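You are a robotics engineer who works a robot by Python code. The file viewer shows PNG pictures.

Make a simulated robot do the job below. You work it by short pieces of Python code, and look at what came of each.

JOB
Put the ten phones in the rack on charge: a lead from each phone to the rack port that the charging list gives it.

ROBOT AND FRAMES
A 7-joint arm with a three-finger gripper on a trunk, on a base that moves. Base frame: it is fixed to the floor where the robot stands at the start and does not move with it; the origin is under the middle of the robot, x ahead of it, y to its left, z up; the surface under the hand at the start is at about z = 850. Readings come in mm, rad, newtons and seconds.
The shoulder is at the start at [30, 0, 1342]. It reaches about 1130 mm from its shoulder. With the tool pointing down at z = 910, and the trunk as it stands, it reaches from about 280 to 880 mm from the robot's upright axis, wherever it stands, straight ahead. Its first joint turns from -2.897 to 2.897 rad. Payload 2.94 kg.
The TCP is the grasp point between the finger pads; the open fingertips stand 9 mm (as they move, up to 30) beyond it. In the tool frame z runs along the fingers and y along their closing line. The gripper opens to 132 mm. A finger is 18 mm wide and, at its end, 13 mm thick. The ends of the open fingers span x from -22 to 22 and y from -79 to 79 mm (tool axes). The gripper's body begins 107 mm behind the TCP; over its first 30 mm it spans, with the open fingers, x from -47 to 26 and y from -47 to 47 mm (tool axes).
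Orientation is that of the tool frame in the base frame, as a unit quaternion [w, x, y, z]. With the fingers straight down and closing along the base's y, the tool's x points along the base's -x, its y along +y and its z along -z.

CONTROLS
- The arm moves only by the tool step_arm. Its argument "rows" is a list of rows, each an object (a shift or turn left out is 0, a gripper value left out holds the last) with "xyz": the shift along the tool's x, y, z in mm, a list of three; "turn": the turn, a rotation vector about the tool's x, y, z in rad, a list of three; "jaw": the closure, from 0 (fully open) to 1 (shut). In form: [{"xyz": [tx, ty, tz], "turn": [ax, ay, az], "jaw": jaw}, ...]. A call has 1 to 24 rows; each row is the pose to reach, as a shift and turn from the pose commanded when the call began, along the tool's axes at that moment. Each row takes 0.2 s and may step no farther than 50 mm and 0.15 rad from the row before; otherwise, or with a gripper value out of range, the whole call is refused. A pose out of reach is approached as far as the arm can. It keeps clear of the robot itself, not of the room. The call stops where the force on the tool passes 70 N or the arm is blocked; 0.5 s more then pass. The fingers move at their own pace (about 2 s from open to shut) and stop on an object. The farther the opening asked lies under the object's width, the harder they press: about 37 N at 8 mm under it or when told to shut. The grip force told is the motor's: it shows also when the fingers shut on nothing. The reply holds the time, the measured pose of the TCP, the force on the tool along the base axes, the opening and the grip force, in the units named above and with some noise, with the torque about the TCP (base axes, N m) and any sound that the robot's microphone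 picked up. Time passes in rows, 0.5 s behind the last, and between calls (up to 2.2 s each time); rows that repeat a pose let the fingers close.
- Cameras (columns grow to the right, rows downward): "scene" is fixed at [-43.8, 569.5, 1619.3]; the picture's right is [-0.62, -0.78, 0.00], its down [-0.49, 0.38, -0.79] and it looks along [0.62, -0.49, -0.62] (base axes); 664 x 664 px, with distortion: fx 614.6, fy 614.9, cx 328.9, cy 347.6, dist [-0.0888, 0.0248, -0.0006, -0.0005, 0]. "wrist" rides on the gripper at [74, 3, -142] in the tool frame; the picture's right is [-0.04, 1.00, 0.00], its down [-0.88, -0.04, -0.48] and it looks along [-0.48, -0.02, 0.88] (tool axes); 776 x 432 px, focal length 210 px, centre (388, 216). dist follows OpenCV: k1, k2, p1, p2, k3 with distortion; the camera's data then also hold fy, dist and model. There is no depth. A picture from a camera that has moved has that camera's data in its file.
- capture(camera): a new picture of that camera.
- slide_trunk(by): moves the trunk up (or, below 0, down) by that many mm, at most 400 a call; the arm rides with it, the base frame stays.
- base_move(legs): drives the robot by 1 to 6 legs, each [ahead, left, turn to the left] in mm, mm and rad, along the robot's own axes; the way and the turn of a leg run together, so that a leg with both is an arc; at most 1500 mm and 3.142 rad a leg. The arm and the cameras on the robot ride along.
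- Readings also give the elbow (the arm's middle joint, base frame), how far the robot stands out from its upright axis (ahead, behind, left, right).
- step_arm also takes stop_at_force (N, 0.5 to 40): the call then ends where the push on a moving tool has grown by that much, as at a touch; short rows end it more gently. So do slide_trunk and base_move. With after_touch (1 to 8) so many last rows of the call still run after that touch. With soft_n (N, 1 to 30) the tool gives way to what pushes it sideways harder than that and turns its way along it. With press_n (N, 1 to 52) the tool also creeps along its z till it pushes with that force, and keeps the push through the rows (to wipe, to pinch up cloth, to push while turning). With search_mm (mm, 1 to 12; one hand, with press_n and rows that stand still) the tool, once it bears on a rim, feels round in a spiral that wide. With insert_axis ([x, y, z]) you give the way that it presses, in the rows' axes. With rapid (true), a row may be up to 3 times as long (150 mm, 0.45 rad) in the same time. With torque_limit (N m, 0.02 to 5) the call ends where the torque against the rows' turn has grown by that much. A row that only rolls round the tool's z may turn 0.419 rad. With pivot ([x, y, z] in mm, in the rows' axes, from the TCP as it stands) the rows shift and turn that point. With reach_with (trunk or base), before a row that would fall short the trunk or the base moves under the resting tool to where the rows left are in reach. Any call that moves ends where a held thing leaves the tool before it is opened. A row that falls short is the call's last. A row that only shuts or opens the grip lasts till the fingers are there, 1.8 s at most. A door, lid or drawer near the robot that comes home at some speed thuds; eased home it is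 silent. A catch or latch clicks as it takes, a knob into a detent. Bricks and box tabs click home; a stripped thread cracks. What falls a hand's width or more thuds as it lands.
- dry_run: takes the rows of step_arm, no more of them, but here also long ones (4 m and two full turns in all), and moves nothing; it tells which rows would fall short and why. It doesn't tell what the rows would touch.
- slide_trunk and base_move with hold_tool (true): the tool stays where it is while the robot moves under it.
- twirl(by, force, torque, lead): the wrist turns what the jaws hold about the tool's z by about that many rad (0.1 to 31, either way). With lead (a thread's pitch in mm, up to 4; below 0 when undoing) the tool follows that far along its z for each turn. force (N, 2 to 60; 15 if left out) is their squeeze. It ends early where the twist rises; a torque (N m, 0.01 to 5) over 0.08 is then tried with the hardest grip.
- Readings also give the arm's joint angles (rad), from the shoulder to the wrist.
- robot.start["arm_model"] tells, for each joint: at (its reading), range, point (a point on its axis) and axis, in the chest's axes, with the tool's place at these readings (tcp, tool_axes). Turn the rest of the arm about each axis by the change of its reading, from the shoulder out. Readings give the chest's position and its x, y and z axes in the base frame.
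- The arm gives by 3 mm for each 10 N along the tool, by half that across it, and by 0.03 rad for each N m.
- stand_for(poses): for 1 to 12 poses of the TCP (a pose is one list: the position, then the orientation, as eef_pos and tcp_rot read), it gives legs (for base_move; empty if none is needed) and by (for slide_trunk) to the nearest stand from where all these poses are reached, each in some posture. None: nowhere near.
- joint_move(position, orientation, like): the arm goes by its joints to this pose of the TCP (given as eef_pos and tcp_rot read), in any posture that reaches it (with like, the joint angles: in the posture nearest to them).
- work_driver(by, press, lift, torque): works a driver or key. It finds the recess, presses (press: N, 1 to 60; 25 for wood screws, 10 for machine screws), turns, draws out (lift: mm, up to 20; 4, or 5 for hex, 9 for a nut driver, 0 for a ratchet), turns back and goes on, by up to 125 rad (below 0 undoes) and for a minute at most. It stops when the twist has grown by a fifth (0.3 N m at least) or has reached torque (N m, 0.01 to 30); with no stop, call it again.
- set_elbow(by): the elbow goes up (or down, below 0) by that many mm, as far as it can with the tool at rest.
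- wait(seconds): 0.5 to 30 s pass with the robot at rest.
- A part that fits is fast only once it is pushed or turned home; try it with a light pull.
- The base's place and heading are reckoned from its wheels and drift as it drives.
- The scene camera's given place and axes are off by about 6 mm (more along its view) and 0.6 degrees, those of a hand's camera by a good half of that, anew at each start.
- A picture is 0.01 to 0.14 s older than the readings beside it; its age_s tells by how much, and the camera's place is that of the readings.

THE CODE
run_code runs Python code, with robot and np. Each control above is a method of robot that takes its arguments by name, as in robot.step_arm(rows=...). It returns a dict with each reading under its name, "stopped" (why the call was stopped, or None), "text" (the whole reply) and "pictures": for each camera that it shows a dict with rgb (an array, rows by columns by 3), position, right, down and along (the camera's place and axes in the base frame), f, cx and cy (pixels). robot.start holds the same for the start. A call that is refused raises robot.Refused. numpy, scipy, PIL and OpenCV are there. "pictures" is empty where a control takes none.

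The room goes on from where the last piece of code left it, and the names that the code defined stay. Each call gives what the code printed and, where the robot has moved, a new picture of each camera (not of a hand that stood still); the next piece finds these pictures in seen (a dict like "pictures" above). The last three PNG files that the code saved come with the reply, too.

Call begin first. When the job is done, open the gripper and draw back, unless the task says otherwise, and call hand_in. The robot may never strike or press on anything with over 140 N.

Request:
begin()

```text
The code runs in /workdir/runs/start0.
time: 0.0
eef_pos: [443.5, -300.9, 1152.7]
tcp_rot: [0.0, -0.001, 1.0, 0.001]
contact_force: [0.8, 0.7, -0.1]
wrist_torque: [-0.03, -0.01, -0.01]
gripper_width: 131.9
gripper_force: 0.3
joint angles: [0.634, 0.201, 0.433, 1.819, 0.002, 0.688, -0.635]
elbow: [198.0, -126.8, 1713.4]
trunk travel left (down, up): [-405.0, 135.0]
robot x, y, heading: [-2.1, -2.5, 0.0]
stands out: [509.0, 270.0, 271.0, 389.0]
chest position: [4.7, -2.5, 1340.8]
chest axes: [[1.0, 0.0, -0.0036], [0.0, 1.0, 0.0013], [0.0036, -0.0013, 1.0]]
at 0 s; pictures: scene, wrist
```

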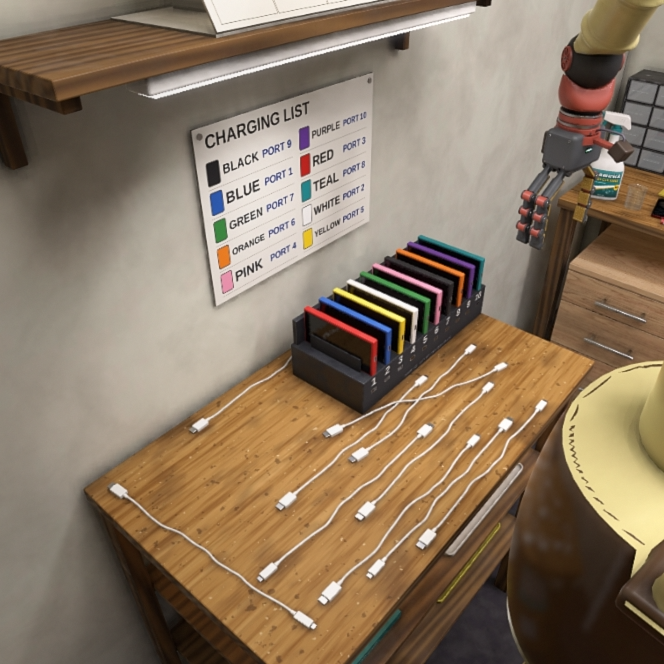

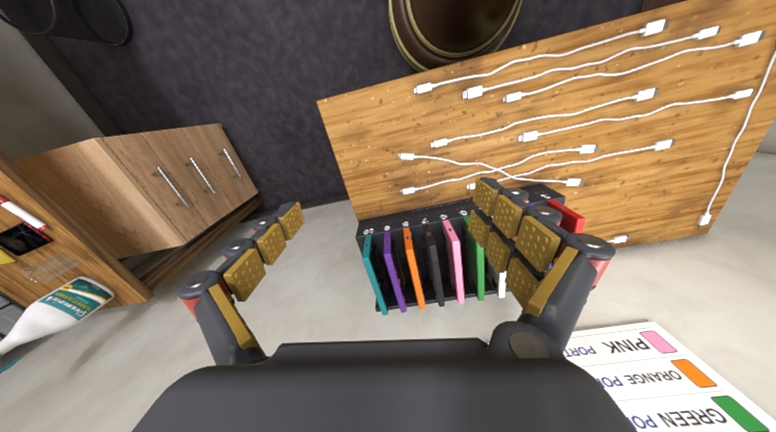

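```python
import numpy as np, cv2, json
from PIL import Image
s=robot.start
for k,v in s.items():
    if k!='pictures': print(k, v)
for c,p in s['pictures'].items():
    print(c,{k:(v if k!='rgb' else v.shape) for k,v in p.items()})
def crop(img,box,scale,name):
    im=Image.fromarray(img).crop(box)
    im=im.resize((int(im.width*scale),int(im.height*scale)),Image.LANCZOS)
    im.save(name)
crop(s['pictures']['scene']['rgb'],(180,60,400,320),4,'a.png')
crop(s['pictures']['scene']['rgb'],(280,220,560,460),4,'b.png')
crop(s['pictures']['scene']['rgb'],(80,400,480,664),3,'c.png')
```

```text
stopped None
text time: 0.0
eef_pos: [443.5, -300.9, 1152.7]
tcp_rot: [0.0, -0.001, 1.0, 0.001]
contact_force: [0.8, 0.7, -0.1]
wrist_torque: [-0.03, -0.01, -0.01]
gripper_width: 131.9
gripper_force: 0.3
joint angles: [0.634, 0.201, 0.433, 1.819, 0.002, 0.688, -0.635]
elbow: [198.0, -126.8, 1713.4]
trunk travel left (down, up): [-405.0, 135.0]
robot x, y, heading: [-2.1, -2.5, 0.0]
stands out: [509.0, 270.0, 271.0, 389.0]
chest position: [4.7, -2.5, 1340.8]
chest axes: [[1.0, 0.0, -0.0036], [0.0, 1.0, 0.0013], [0.0036, -0.0013, 1.0]]
time 0.0
eef_pos [443.5, -300.9, 1152.7]
tcp_rot [0.0, -0.001, 1.0, 0.001]
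contact_force [0.8, 0.7, -0.1]
wrist_torque [-0.03, -0.01, -0.01]
gripper_width 131.9
gripper_force 0.3
joint angles [0.634, 0.201, 0.433, 1.819, 0.002, 0.688, -0.635]
elbow [198.0, -126.8, 1713.4]
trunk travel left (down, up) [-405.0, 135.0]
robot x, y, heading [-2.1, -2.5, 0.0]
stands out [509.0, 270.0, 271.0, 389.0]
chest position [4.7, -2.5, 1340.8]
chest axes [[1.0, 0.0, -0.0036], [0.0, 1.0, 0.0013], [0.0036, -0.0013, 1.0]]
arm_model {'at': [0.63373, 0.20141, 0.43214, 1.81846, 0.00192, 0.68731, -0.6353], 'range': [[-2.86234, 2.86234], [-1.46608, 2.05949], [-0.45379, 1.65806], [0.03491, 2.56563], [-2.86234, 2.86234], [-2.00713, 2.00713], [-3.00197, 3.00197]], 'point': [[25.8, 1.5, -176.8], [25.2, 1.7, 1.2], [60.5, -24.5, 220.4], [193.6, -122.5, 376.6], [287.4, -191.4, 301.5], [432.1, -297.4, 85.6], [432.5, -297.5, 15.6]], 'axis': [[0.0036, -0.0013, -1.0], [0.5922, 0.8058, 0.0011], [0.5922, 0.8058, 0.0011], [0.5922, 0.8058, 0.0011], [0.5154, -0.3777, -0.7692], [0.5933, 0.8049, 0.0023], [0.0061, -0.0017, -1.0]], 'slides': [False, False, False, False, False, False, False], 'tcp': [433.7, -297.8, -182.4], 'tool_axes': [[-1.0, 0.0, -0.0061], [0.0, 1.0, -0.0017], [0.0061, -0.0017, -1.0]]}
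scene {'position': array([ -43.8,  569.5, 1619.3]), 'right': array([-0.6202, -0.7844,  0.    ]), 'down': array([-0.4852,  0.3836, -0.7857]), 'along': array([ 0.6164, -0.4873, -0.6186]), 'f': 614.6, 'cx': 328.9, 'cy': 347.6, 'fy': 614.9, 'dist': array([-0.0888,  0.0248, -0.0006, -0.0005,  0.    ]), 'model': 'radial', 'age_s': 0.085, 'rgb': (664, 664, 3)}
wrist {'position': array([ 369.6, -298.1, 1297.3]), 'right': array([0.0431, 0.9991, 0.0018]), 'down': array([ 0.8799, -0.0388,  0.4736]), 'along': array([ 0.4733, -0.0189, -0.8807]), 'f': 210.0, 'cx': 388.0, 'cy': 216.0, 'age_s': 0.044, 'rgb': (432, 776, 3)}
at 0 s; pictures: a.png, b.png, c.png
```

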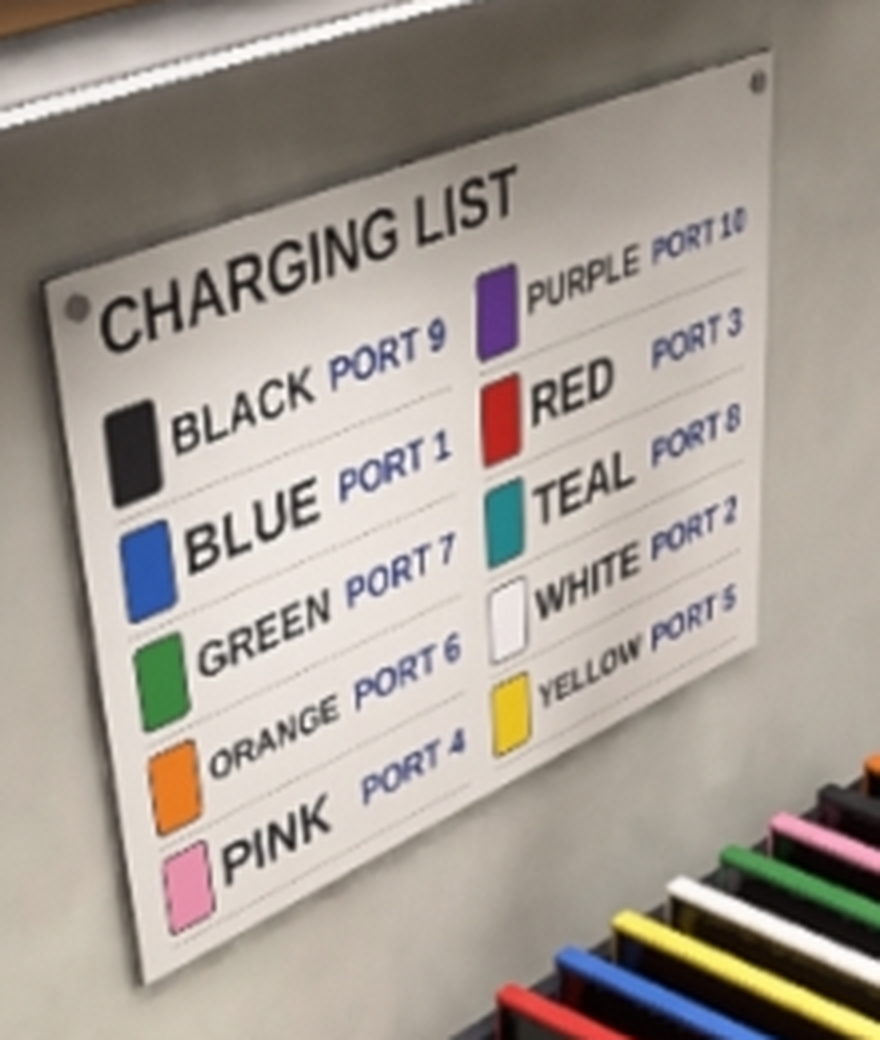

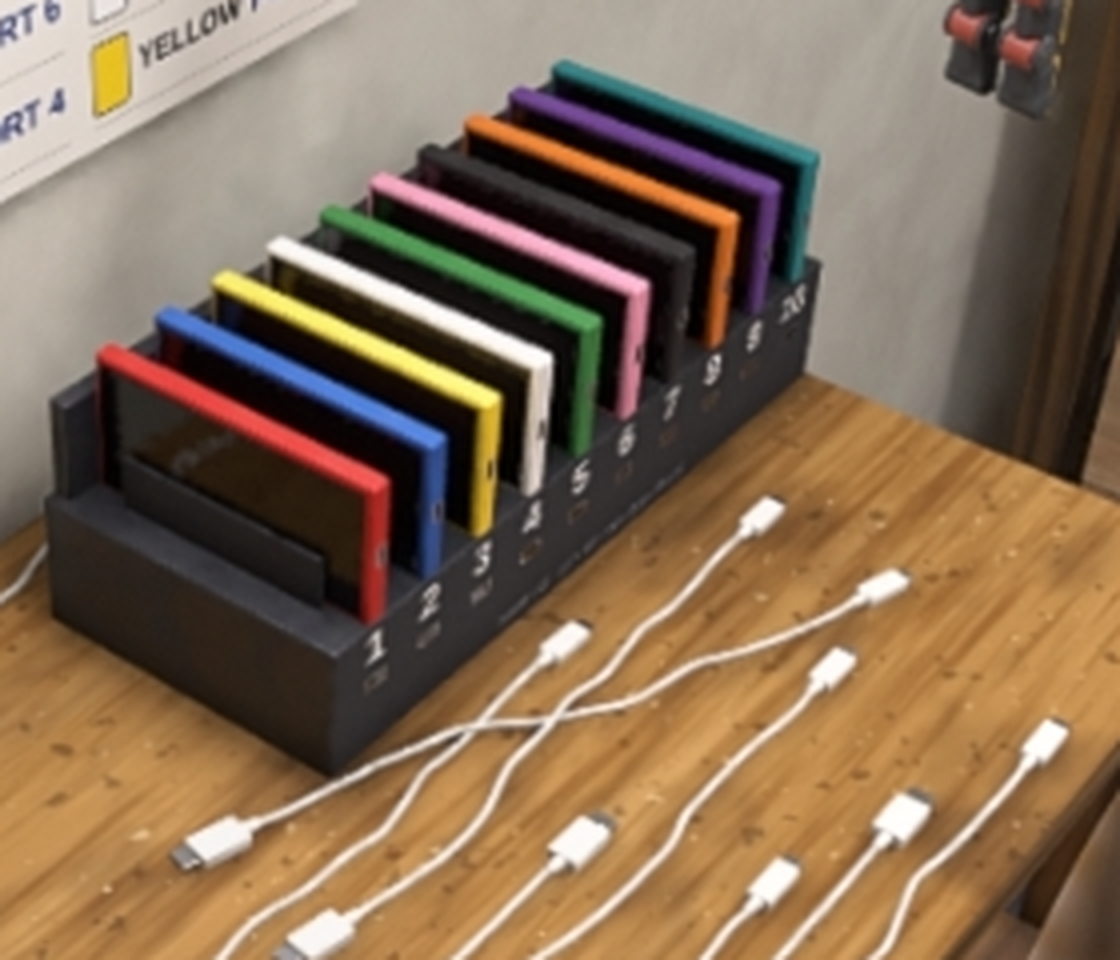

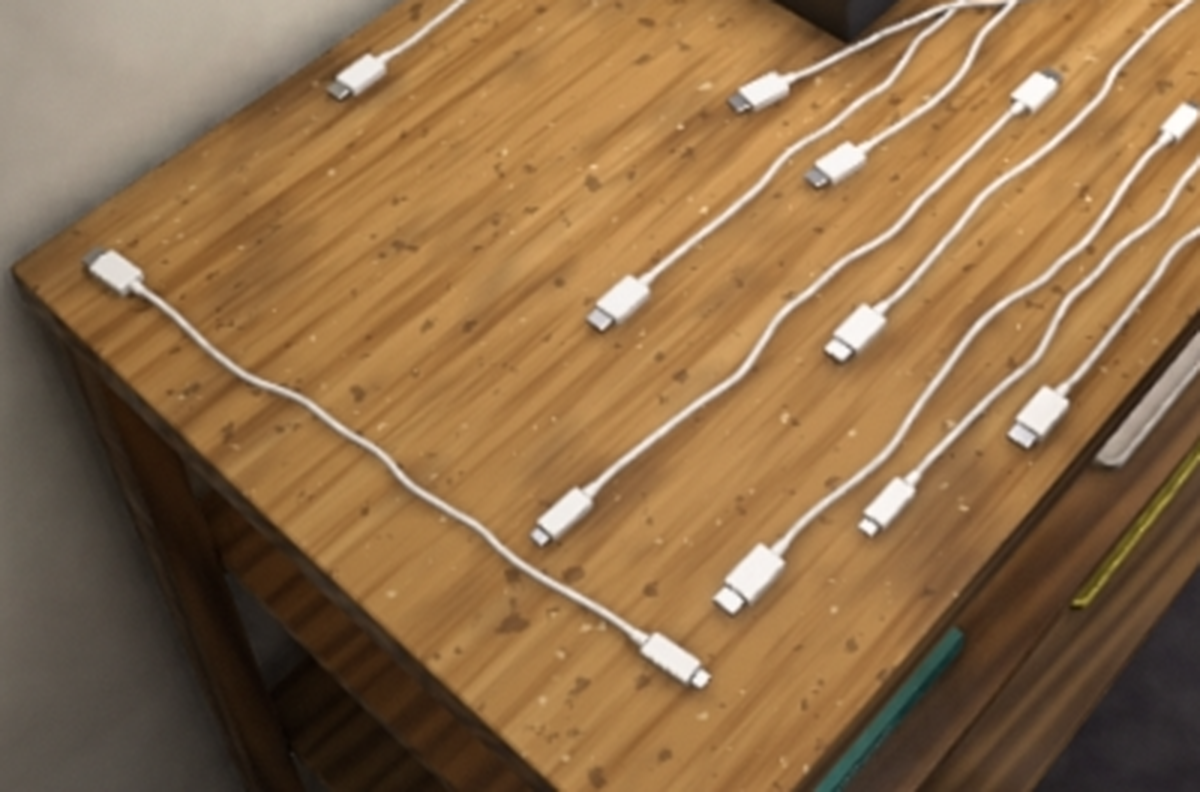

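```python
import time, os
print(os.getcwd(), os.listdir('.'))
from scipy.spatial.transform import Rotation as Rot, Slerp
np.set_printoptions(precision=2,suppress=True,linewidth=160)
def q2R(q): return Rot.from_quat([q[1],q[2],q[3],q[0]]).as_matrix()
def R2q(R):
    q=Rot.from_matrix(R).as_quat(); return [q[3],q[0],q[1],q[2]]
def unit(v): v=np.array(v,float); return v/np.linalg.norm(v)
def camR(p):
    M=np.array([p['right'],p['down'],p['along']],float)
    U,S,Vt=np.linalg.svd(M); return U@Vt
def Kd(p):
    return np.array([[p['f'],0,p['cx']],[0,p.get('fy',p['f']),p['cy']],[0,0,1.]]), np.array(p.get('dist',np.zeros(5)),float)
def ray(p,uv):
    K,d=Kd(p)
    x=cv2.undistortPoints(np.array([[uv]],float),K,d)[0,0]
    return np.array(p['position'],float), unit(camR(p).T@np.array([x[0],x[1],1]))
def onz(p,uv,z):
    o,d=ray(p,uv); return o+d*(z-o[2])/d[2]
def onplane(p,uv,P0,n):
    o,d=ray(p,uv); return o+d*np.dot(np.array(P0)-o,n)/np.dot(d,n)
def proj(p,X):
    X=np.atleast_2d(np.array(X,float)); K,d=Kd(p)
    Xc=(X-p['position'])@camR(p).T
    uv,_=cv2.projectPoints(Xc,np.zeros(3),np.zeros(3),K,d)
    return uv[:,0,:]
def tri(obs):
    A=np.zeros((3,3));b=np.zeros(3)
    for p,uv in obs:
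        o,d=ray(p,uv); M=np.eye(3)-np.outer(d,d); A+=M;b+=M@o
    X=np.linalg.solve(A,b)
    return X,[np.round(proj(p,X)[0]-uv,1) for p,uv in obs]
S0=s['pictures']['scene'];W0=s['pictures']['wrist']
for a,b,n in [((593,361),(317,101),'table corner front right'),((542,405),(422,89),'plug'),((426,539),(655,27),'plug'),((471,349),(408,190),'plug'),((334,431),(573,182),'plug'),((118,491),(705,220),'plug'),((268,571),(742,93),'plug')]:
    print(n,tri([(S0,a),(W0,b)]))
for a,n in [((593,361),'tbl FR'),((84,489),'tbl BL'),((363,414),'rack FL'),((293,374),'rack BL'),((481,313),'rack FR'),((265,664),'left edge'),((350,664),'front edge')]:
    print(n,onz(S0,a,850))
```

```text
/workdir/runs/start0 ['now.json', '.link', '.new', 'a.png', '.mark', 'c.png', '.shown', 'printed.txt', 'pics', 'b.png']
table corner front right (array([ 361.66, -430.  ,  846.23]), [array([0.7, 0.1]), array([0.5, 0.7])])
plug (array([ 348.56, -235.08,  851.28]), [array([-0.7, -0.2]), array([-0.3, -0.8])])
plug (array([279.  , 136.26, 855.87]), [array([-0.9, -0.5]), array([-0.1, -1.1])])
plug (array([ 542.95, -260.12,  849.86]), [array([-0.8, -0.6]), array([-0.3, -0.9])])
plug (array([536.95, 102.49, 853.09]), [array([-1.5, -1.7]), array([-0.5, -1.7])])
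plug (array([645.36, 452.43, 855.  ]), [array([-2. , -3.1]), array([-1.1, -2.3])])
plug (array([379.22, 344.94, 855.88]), [array([-1.2, -1.2]), array([-0.3, -1.3])])
tbl FR [ 360.77 -424.19  850.  ]
tbl BL [679.11 493.67 850.  ]
rack FL [535.1   34.35 850.  ]
rack BL [701.26  68.3  850.  ]
rack FR [ 611.97 -374.24  850.  ]
left edge [273.75 419.45 850.  ]
front edge [208.5  336.51 850.  ]
at 0 s; pictures: none, as the robot has not moved
```

```python
ang=np.arctan2(0.185,0.983)
U=np.array([np.cos(ang),np.sin(ang),0]);V=np.array([-np.sin(ang),np.cos(ang),0]);Z=np.array([0,0,1.])
ST={'last':s,'cp':np.array(s['eef_pos'],float),'cR':q2R(s['tcp_rot'])}
LOG=[]
def upd(r):
    ST['last']=r
    return r
def pose(r=None):
    r=r or ST['last']; return np.array(r['eef_pos'],float),q2R(r['tcp_rot'])
def brief(r=None):
    r=r or ST['last']
    print('t',r['time'],'p',r['eef_pos'],'F',r['contact_force'],'T',r['wrist_torque'],'w',r['gripper_width'],'gf',r['gripper_force'],'stop',r['stopped'])
    extra=[l for l in r['text'].split('\n') if not any(l.startswith(k) for k in ['time','eef_pos','tcp_rot','contact_force','wrist_torque','gripper_','joint angles','elbow','trunk travel','robot x','stands out','chest'])]
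    if extra: print('   ',extra)
def toolR(az,tilt,flip=False):
    # az: heading (rad, base frame) toward which fingers lean; tilt from vertical; camera on the rear/under side unless flip
    u=np.array([np.cos(az),np.sin(az),0]);v=np.cross(Z,u)
    z=-Z*np.cos(tilt)+u*np.sin(tilt); y=-v if flip else v
    return np.array([np.cross(y,z),y,z]).T
def mkrows(p0,R0,way,step=35,rstep=0.11,jaw=None):
    rows=[];pa,Ra=p0,R0
    for pb,Rb in way:
        pb=np.array(pb,float)
        rv=Rot.from_matrix(Ra.T@Rb).as_rotvec()
        n=int(max(1,np.ceil(np.linalg.norm(pb-pa)/step),np.ceil(np.linalg.norm(rv)/rstep)))
        for i in range(1,n+1):
            rows.append((pa+(pb-pa)*i/n,Ra@Rot.from_rotvec(rv*i/n).as_matrix()))
        pa,Ra=pb,Rb
    return rows
def rel(p0,R0,p,R,jaw=None):
    d={'xyz':(R0.T@(p-p0)).tolist(),'turn':Rot.from_matrix(R0.T@R).as_rotvec().tolist()}
    if jaw is not None: d['jaw']=float(jaw)
    return d
def dry(way):
    p0,R0=pose()
    r=robot.dry_run(rows=[rel(p0,R0,np.array(p,float),R) for p,R in way]); return r['text']
def go(p,R=None,jaw=None,step=35,rstep=0.11,hold=0,**kw):
    p0,R0=pose()
    if R is None: R=R0
    pts=mkrows(p0,R0,[(p,R)],step,rstep)
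    pts+= [pts[-1]]*hold
    while pts:
        ch,pts=pts[:22],pts[22:]
        r=upd(robot.step_arm(rows=[rel(p0,R0,a,b,jaw) for a,b in ch],**kw))
        if r['stopped']: print('STOP',r['stopped']);return r
        p0,R0=ch[-1]
    return r
def snap(cam='wrist',tag=''):
    r=robot.capture(camera=cam)
    p=r['pictures'][cam]
    if 'eef_pos' in r: upd(r)
    p=dict(p);p['tp'],p['tR']=pose();p['tag']=tag;p['cam']=cam
    LOG.append(p);return p
print(dry([(np.array([470,-150,1100.]),toolR(ang,0))]))
r=go([470,-150,1100],toolR(ang,0));brief()
print(r.keys(), r['pictures'].keys())
r=robot.capture(camera='wrist');print(r.keys(),r['text'])
```

```text
every row is in reach
t 2.2 p [465.7, -149.0, 1103.7] F [0.3, -0.1, -0.2] T [0.02, 0.01, 0.01] w 131.9 gf 0.0 stop None
    ["joints allow a turn about the tool's z of: [3.491, -2.443]"]
dict_keys(['stopped', 'text', 'time', 'eef_pos', 'tcp_rot', 'contact_force', 'wrist_torque', 'gripper_width', 'gripper_force', 'joint angles', 'elbow', "joints allow a turn about the tool's z of", 'trunk travel left (down, up)', 'robot x, y, heading', 'stands out', 'chest position', 'chest axes', 'pictures']) dict_keys([])
dict_keys(['stopped', 'text', 'taken', 'pictures']) taken
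at 2 s; pictures: scene, wrist
```

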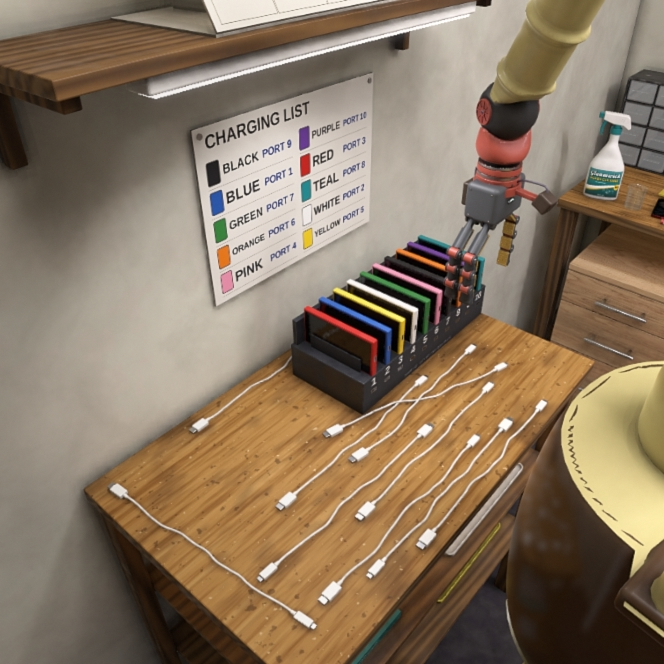

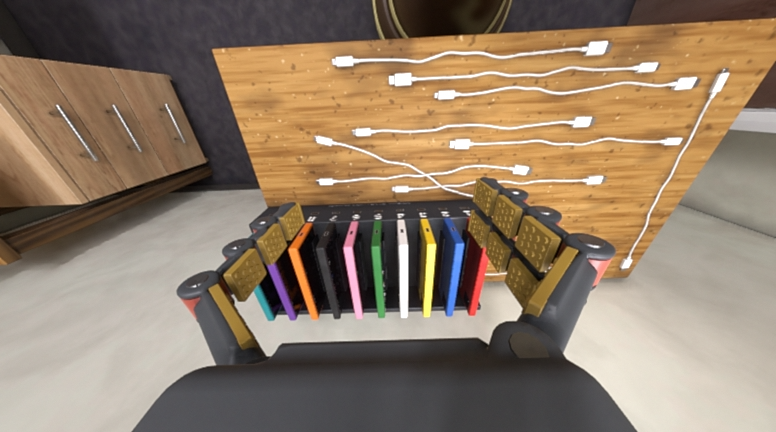

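```python
r=upd(robot.wait(seconds=1));print(r['text'])
r=upd(robot.wait(seconds=1));print(r['text'])
p=snap();print({k:v for k,v in p.items() if k!='rgb'})
print(p['tR'].T@(p['position']-p['tp']), camR(p)@p['tR'])
FL=np.array([535.1,34.35,850])
def T(a,b,c): return FL+a*U+b*V+c*Z   # table frame: a into rack, b left, c up
for b in [-20,-200,-400]:
    for t in [30,45,60]:
        print(b,t,dry([(T(-30,b,150),toolR(ang,np.radians(t))),(T(-30,b,30),toolR(ang,np.radians(t)))]))
```

```text
time: 3.2
eef_pos: [466.0, -149.1, 1103.7]
tcp_rot: [0.0, -0.092, 0.996, -0.001]
contact_force: [-0.4, -0.4, -1.2]
mean force: [-0.09, -0.51, -0.05]
wrist_torque: [0.04, 0.02, -0.03]
gripper_width: 131.9
gripper_force: 0.0
joint angles: [0.332, 0.166, 0.52, 1.925, 0.0, 0.524, -0.515]
elbow: [230.9, -70.4, 1709.2]
trunk travel left (down, up): [-405.0, 135.0]
robot x, y, heading: [-2.1, -2.5, 0.0]
stands out: [528.0, 270.0, 274.0, 270.0]
chest position: [6.3, 0.1, 1340.8]
chest axes: [[1.0, 0.0, -0.0038], [0.0, 1.0, 0.0002], [0.0038, -0.0002, 1.0]]
time: 4.2
eef_pos: [465.9, -149.1, 1103.7]
tcp_rot: [0.0, -0.092, 0.996, -0.001]
contact_force: [0.1, 0.1, -0.4]
mean force: [0.02, -0.29, -0.2]
wrist_torque: [-0.01, 0.01, 0.01]
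gripper_width: 131.9
gripper_force: 0.0
joint angles: [0.332, 0.166, 0.52, 1.925, 0.0, 0.524, -0.515]
elbow: [230.9, -70.4, 1709.2]
trunk travel left (down, up): [-405.0, 135.0]
robot x, y, heading: [-2.1, -2.5, 0.0]
stands out: [528.0, 270.0, 274.0, 270.0]
chest position: [6.2, 0.1, 1340.8]
chest axes: [[1.0, 0.0, -0.0038], [0.0, 1.0, 0.0002], [0.0038, -0.0002, 1.0]]
{'position': array([ 393.9, -160.5, 1245.6]), 'right': array([-0.14,  0.99, -0.  ]), 'down': array([0.87, 0.12, 0.48]), 'along': array([ 0.47,  0.07, -0.88]), 'f': 210.0, 'cx': 388.0, 'cy': 216.0, 'age_s': 0.034, 'tp': array([ 465.9, -149.1, 1103.7]), 'tR': array([[-0.98, -0.18,  0.  ],
       [-0.18,  0.98, -0.  ],
       [ 0.  , -0.  , -1.  ]]), 'tag': '', 'cam': 'wrist'}
[  72.9     1.7  -141.89] [[-0.04  1.   -0.  ]
 [-0.88 -0.04 -0.48]
 [-0.48 -0.02  0.88]]
-20 30 every row is in reach
-20 45 would fall short: row 2 (row 2: joint 3, 7 at its end (1 is at the shoulder); short by 71.0 mm and 0.017 rad; another posture of the arm reaches the last pose; with reach_with the robot looks for a place from which the rows are in reach)
-20 60 would fall short: row 1, 2 (row 1: joint 3, 7 at its end (1 is at the shoulder); short by 24.0 mm and 0.14 rad; another posture of the arm reaches the last pose; with reach_with the robot looks for a place from which the rows are in reach)
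-200 30 every row is in reach
-200 45 every row is in reach
-200 60 every row is in reach
-400 30 every row is in reach
-400 45 every row is in reach
-400 60 every row is in reach
at 4 s; pictures: scene, wrist
```

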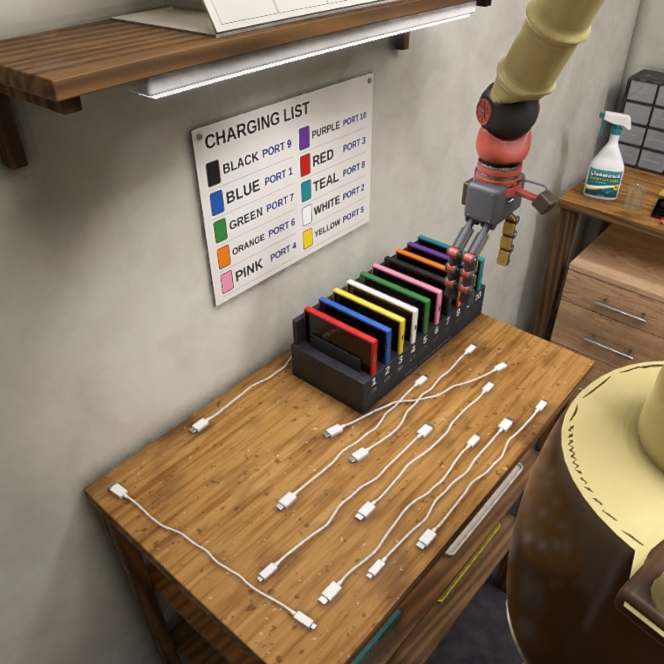

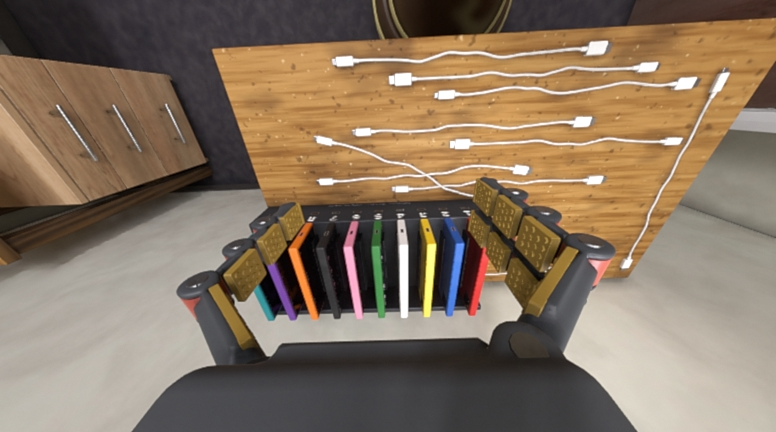

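```python
def view(p,name,box=None,scale=2,rot=True):
    img=p['rgb']
    if box is None: box=(0,0,img.shape[1],img.shape[0])
    im=Image.fromarray(img).crop(box)
    im=im.resize((int(im.width*scale),int(im.height*scale)),Image.BICUBIC)
    if rot: im=im.rotate(180)
    im.save(name)
R45=toolR(ang,np.radians(45))
print(dry([(T(-60,-200,200),R45),(T(-30,-200,110),R45)]))
go(T(-60,-200,200),R45);brief()
go(T(-30,-200,120),R45);brief();print(T(-30,-200,120),ST['last']['joint angles'],ST['last']['elbow'])
p=snap();print(p['tR'].T@(p['position']-p['tp']))
view(p,'a.png',(188,0,588,260),4)
```

```text
every row is in reach
t 6.7 p [513.4, -173.3, 1049.8] F [-0.4, 0.1, 0.6] T [-0.03, 0.01, -0.02] w 131.9 gf 0.1 stop None
    ["joints allow a turn about the tool's z of: [6.109, -0.524]"]
t 7.8 p [540.4, -164.8, 973.5] F [0.1, 0.0, 0.6] T [0.0, -0.03, 0.0] w 131.9 gf 0.0 stop None
    ["joints allow a turn about the tool's z of: [6.109, -0.349]"]
[ 542.61 -167.75  970.  ] [0.555, -0.101, 1.548, 1.363, 2.073, 0.572, -2.728] [203.6, -107.6, 1541.6]
[  73.08    2.07 -141.67]
at 8 s; pictures: scene, wrist, a.png
```

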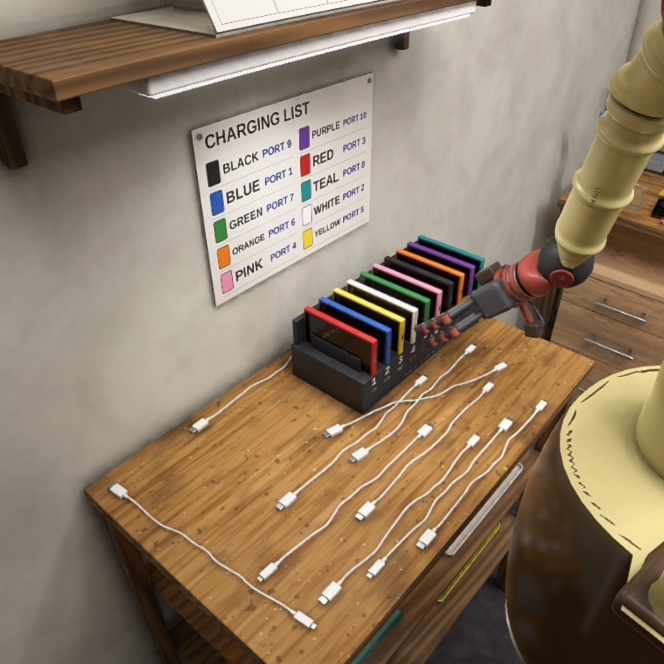

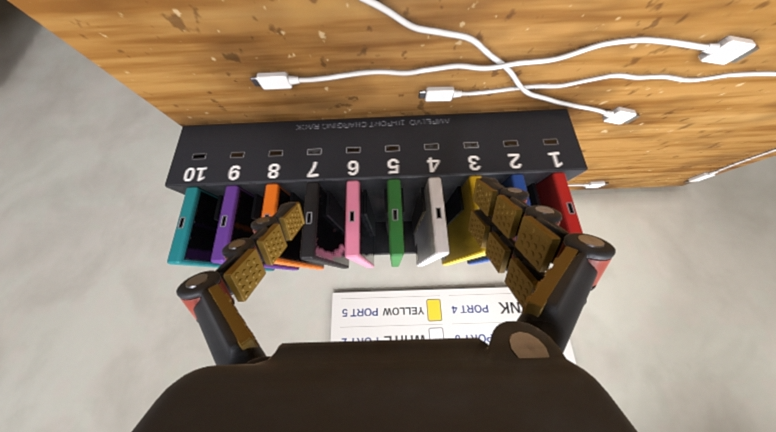

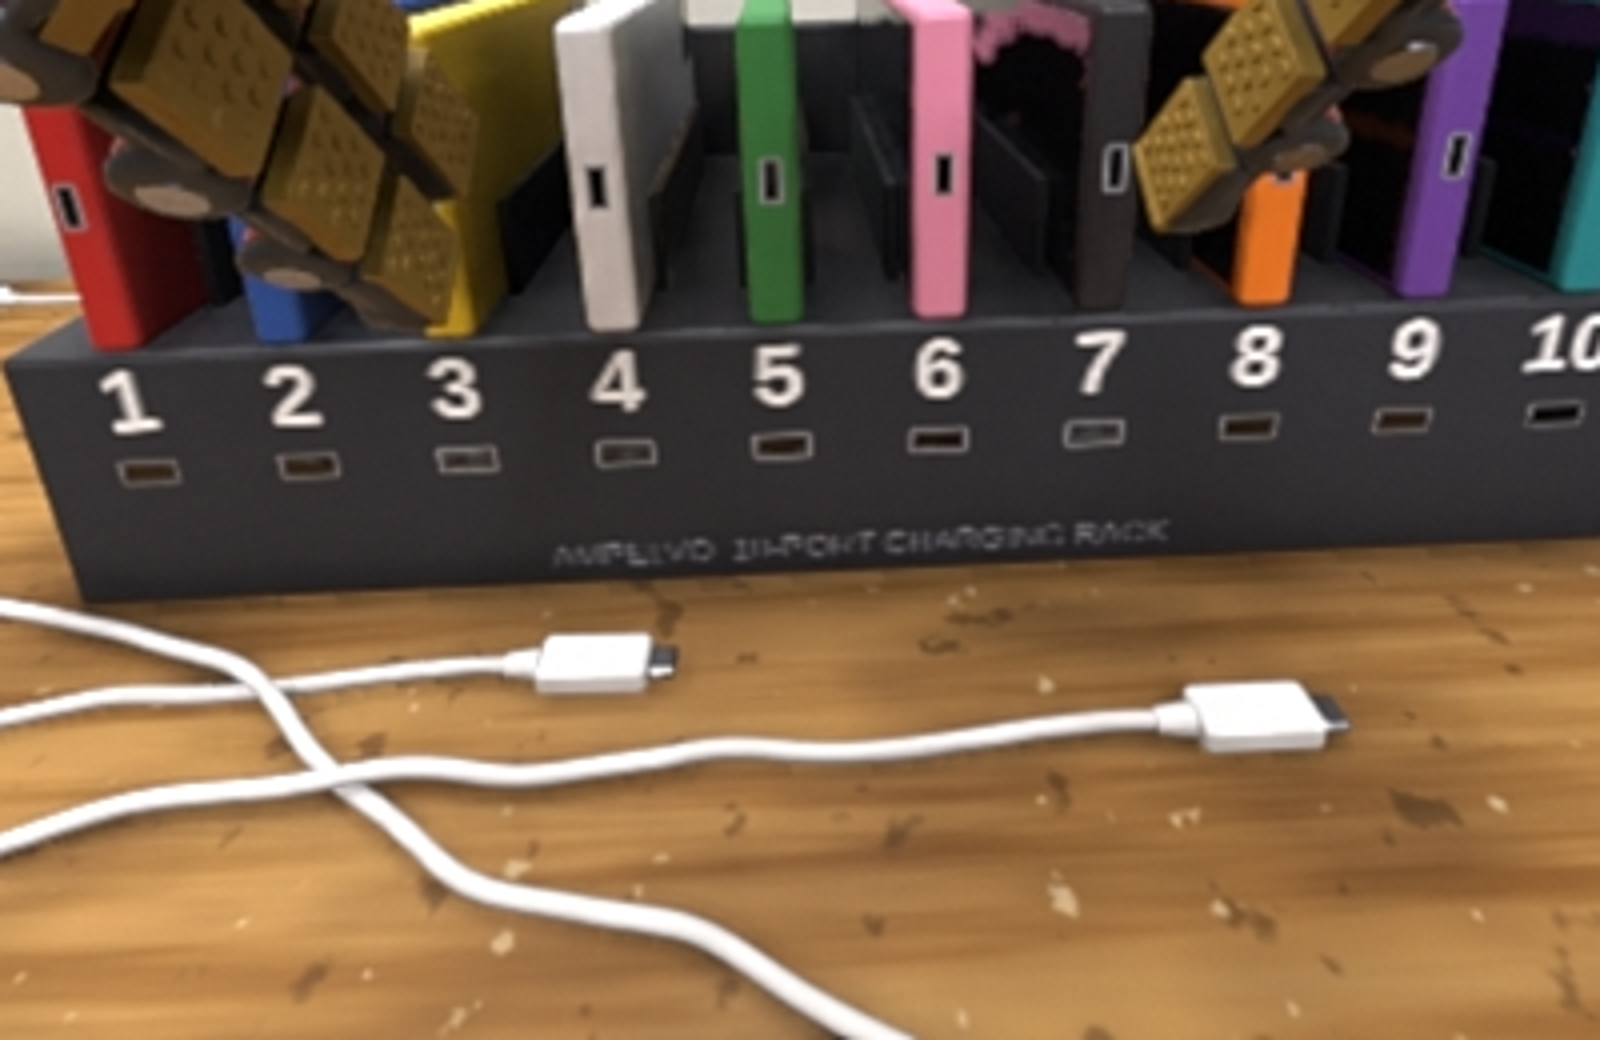

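```python
def gs(p,R,tag=''):
    r=go(p,R)
    upd(robot.wait(seconds=0.5))
    im=snap(tag=tag); pp,RR=pose()
    print(tag,'err',pp-p,np.degrees(Rot.from_matrix(RR@R.T).as_rotvec()),'cam',im['tR'].T@(im['position']-im['tp']),ST['last']['joint angles'])
    return im
R50=toolR(ang,np.radians(50))
gs(T(-35,-200,60),R50,'c1')
gs(T(-35,-290,60),R50,'c2')
gs(T(-35,-380,60),R50,'c3')
gs(T(-45,-380,130),R50,'c4')
gs(T(-45,-290,150),R45,'c5')
gs(T(-35,-120,60),toolR(ang,np.radians(40)),'c6')
view(LOG[-6],'a.png',(188,100,588,300),4)
view(LOG[-4],'b.png',(188,100,588,300),4)
```

```text
c1 err [ 3.81 -2.73 -2.9 ] [ 0.15 -0.13  0.17] cam [  73.42    2.19 -143.08] [0.6, 0.19, 1.466, 1.321, 2.239, 0.771, -2.974]
c2 err [-0.54  3.32 -1.2 ] [-0.08  0.1  -0.18] cam [  71.88    0.9  -143.2 ] [0.738, 0.311, 1.353, 1.227, 2.018, 0.742, -2.85]
c3 err [-0.69 -2.53 -1.1 ] [0.08 0.12 0.02] cam [  72.32    1.77 -142.22] [0.853, 0.489, 1.19, 1.098, 1.775, 0.74, -2.67]
c4 err [ 0.74 -1.28 -0.8 ] [ 0.03 -0.04 -0.13] cam [  71.87    2.19 -142.15] [0.866, 0.339, 1.169, 1.218, 1.707, 0.737, -2.597]
c5 err [ 0.99 -2.13  0.1 ] [-0.18 -0.37  0.05] cam [  72.74    2.58 -144.01] [0.74, 0.093, 1.274, 1.401, 1.822, 0.628, -2.632]
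c6 err [-0.2   1.85  2.8 ] [0.3  0.21 0.21] cam [  73.58    3.04 -143.84] [0.363, 0.003, 1.564, 1.386, 2.426, 0.546, -2.939]
at 19 s; pictures: scene, wrist, a.png, b.png
```

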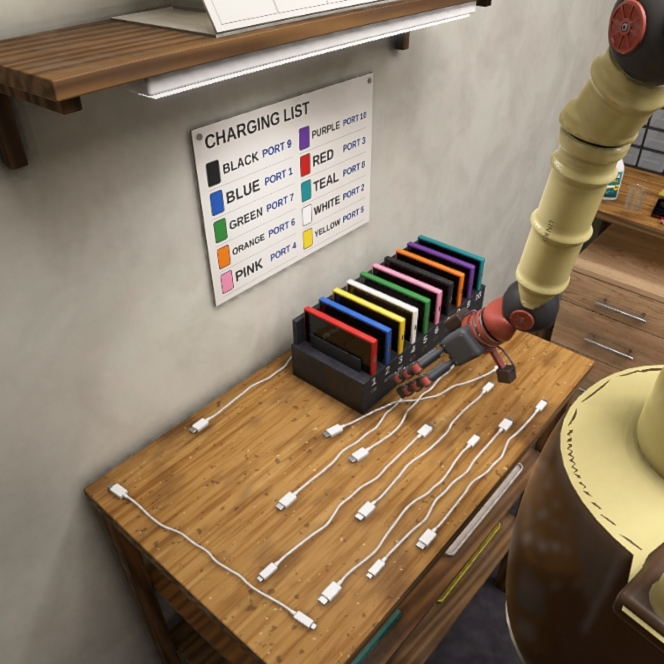

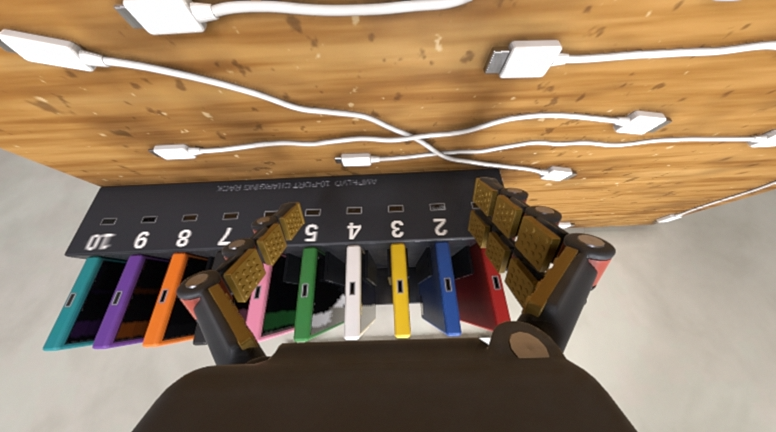

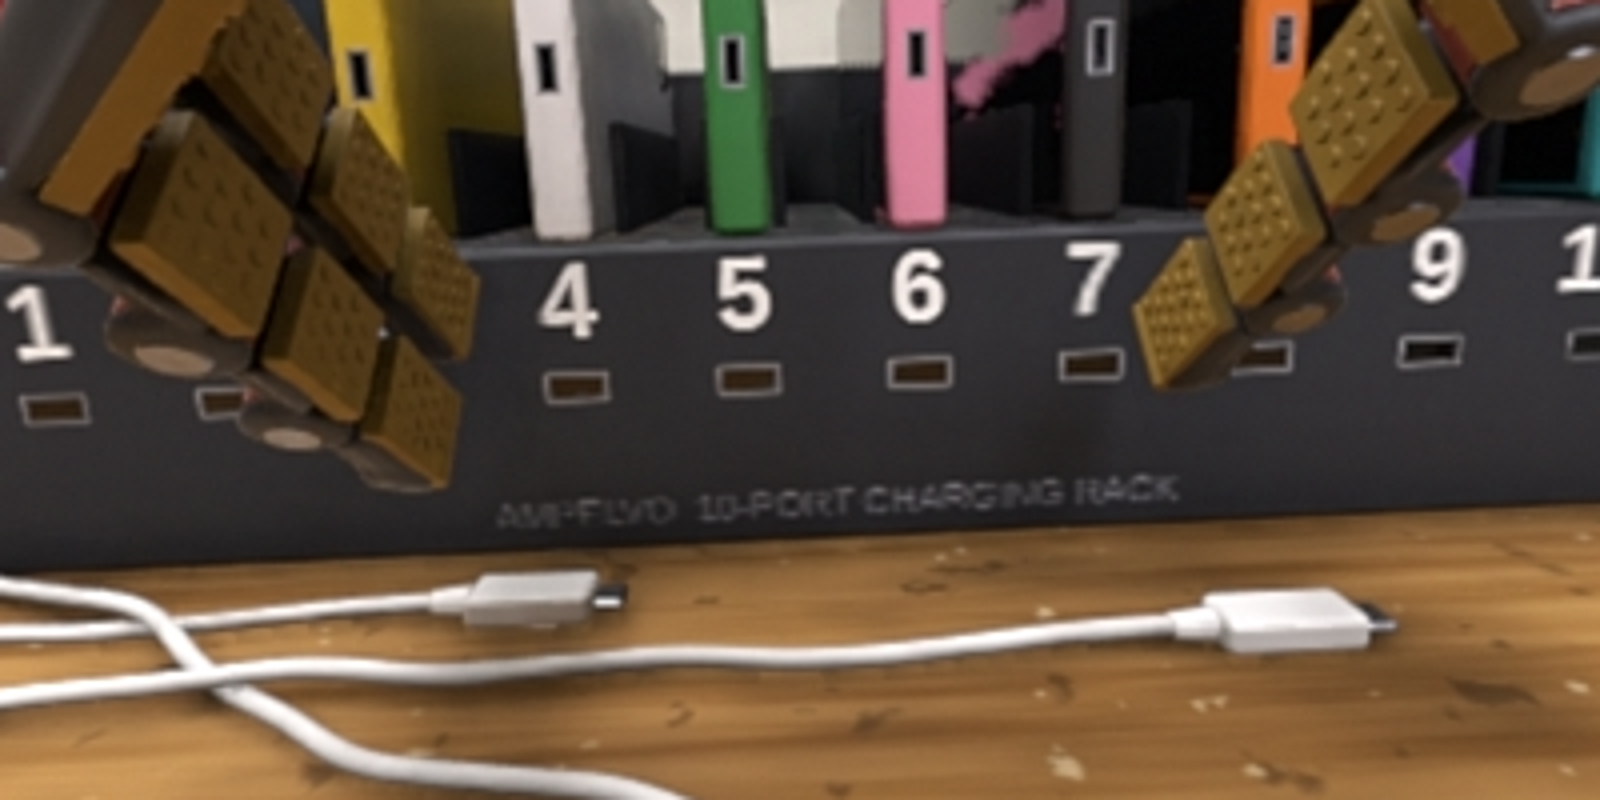

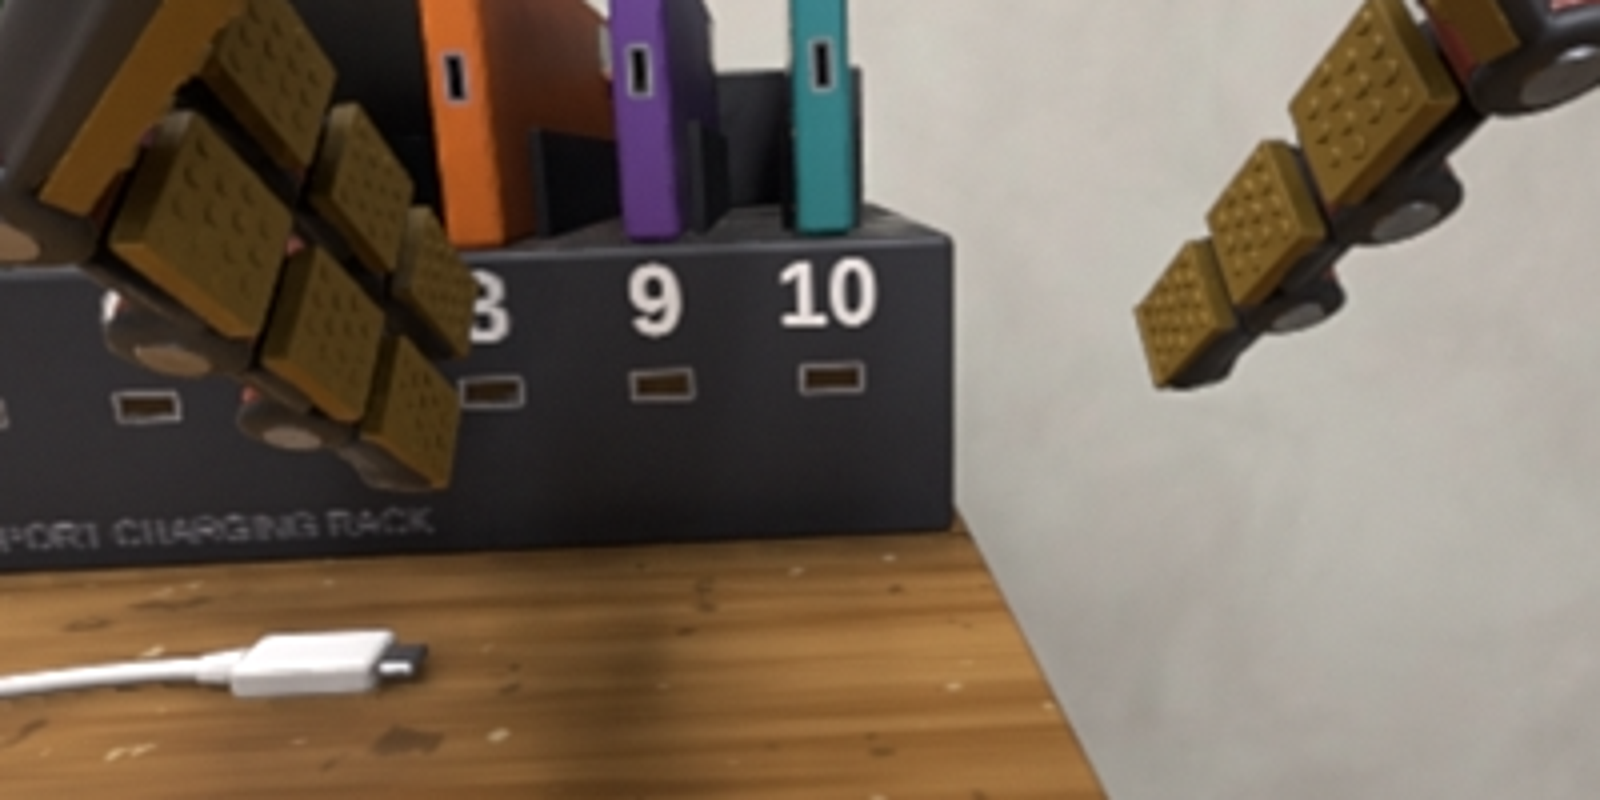

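```python
go(T(-50,-200,170),R45);brief()
R0=toolR(ang,0)
go(T(-70,-200,200),R0);brief();print(ST['last']['joint angles'])
gs(T(-70,-330,100),R0,'d1')
gs(T(-70,-200,100),R0,'d2')
gs(T(-70,-60,100),R0,'d3')
gs(T(-70,80,100),R0,'d4')
gs(T(-70,220,100),R0,'d5')
gs(T(-70,350,100),R0,'d6')
gs(T(60,300,120),R0,'d7')
gs(T(-150,220,80),R0,'d8')
gs(T(-150,50,80),R0,'d9')
gs(T(-150,-120,80),R0,'d10')
gs(T(-150,-290,80),R0,'d11')
view(LOG[-5],'a.png',None,2)
view(LOG[-9],'b.png',None,2)
```

```text
t 20.7 p [521.3, -171.8, 1019.3] F [-0.3, -0.3, -0.3] T [-0.01, 0.01, 0.0] w 131.9 gf 0.1 stop None
    ["joints allow a turn about the tool's z of: [6.109, -0.524]"]
t 23.0 p [504.2, -172.9, 1049.3] F [0.1, 0.4, -0.7] T [0.01, -0.04, 0.01] w 131.9 gf 0.0 stop None
    ["joints allow a turn about the tool's z of: [3.491, -2.443]"]
[0.358, 0.695, -0.134, 2.18, 0.024, 0.394, -0.569]
d1 err [-2.04 -2.7   0.7 ] [-0.35  0.08 -0.33] cam [  72.86    1.29 -143.93] [0.552, 0.956, -0.099, 1.892, -0.009, 0.384, -0.724]
d2 err [0.6  1.75 3.3 ] [0.09 0.24 0.12] cam [  74.73   -0.09 -141.82] [0.354, 0.843, -0.014, 2.068, 0.007, 0.243, -0.552]
d3 err [ 1.2   1.66 -2.8 ] [-0.1  -0.12  0.12] cam [  73.29    3.72 -143.84] [0.079, 0.775, 0.066, 2.178, -0.01, 0.115, -0.257]
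d4 err [-2.11  1.18 -0.2 ] [-0.21 -0.25  0.12] cam [  73.21    1.91 -143.37] [-0.236, 0.735, 0.113, 2.203, -0.033, 0.084, 0.08]
d5 err [ 3.78 -0.91 -3.4 ] [0.23 0.02 0.01] cam [  74.15    2.65 -143.92] [-0.532, 0.754, 0.115, 2.115, 0.019, 0.148, 0.328]
d6 err [0.03 1.04 3.2 ] [-0.1  -0.12  0.01] cam [  74.51    1.97 -143.34] [-0.778, 0.798, 0.091, 1.972, -0.005, 0.276, 0.6]
d7 err [-0.58 -1.27  1.6 ] [-0.1  -0.12  0.01] cam [  73.35    3.27 -144.84] [-0.588, 0.878, 0.033, 1.749, -0.003, 0.473, 0.407]
d8 err [-5.4  -2.71  3.7 ] [-0.15  0.33 -0.1 ] cam [  71.78    3.13 -144.47] [-0.614, 0.614, 0.311, 2.208, 0.19, 0.012, 0.239]
d9 err [-0.14 -0.84 -2.7 ] [ 0.24 -0.09 -0.1 ] cam [  74.14    2.62 -143.17] [-0.15, 0.538, 0.398, 2.239, -0.175, -0.038, 0.141]
d10 err [ 2.32 -1.78 -3.3 ] [-0.11 -0.01  0.01] cam [  73.09    1.88 -142.69] [0.288, 0.78, 0.04, 2.314, -0.51, 0.002, 0.035]
d11 err [-0.52  1.19  2.  ] [-0.1  -0.12  0.01] cam [  73.34    2.77 -142.84] [0.595, 0.929, -0.18, 2.182, -0.007, 0.206, -0.777]
at 49 s; pictures: scene, wrist, a.png, b.png
```

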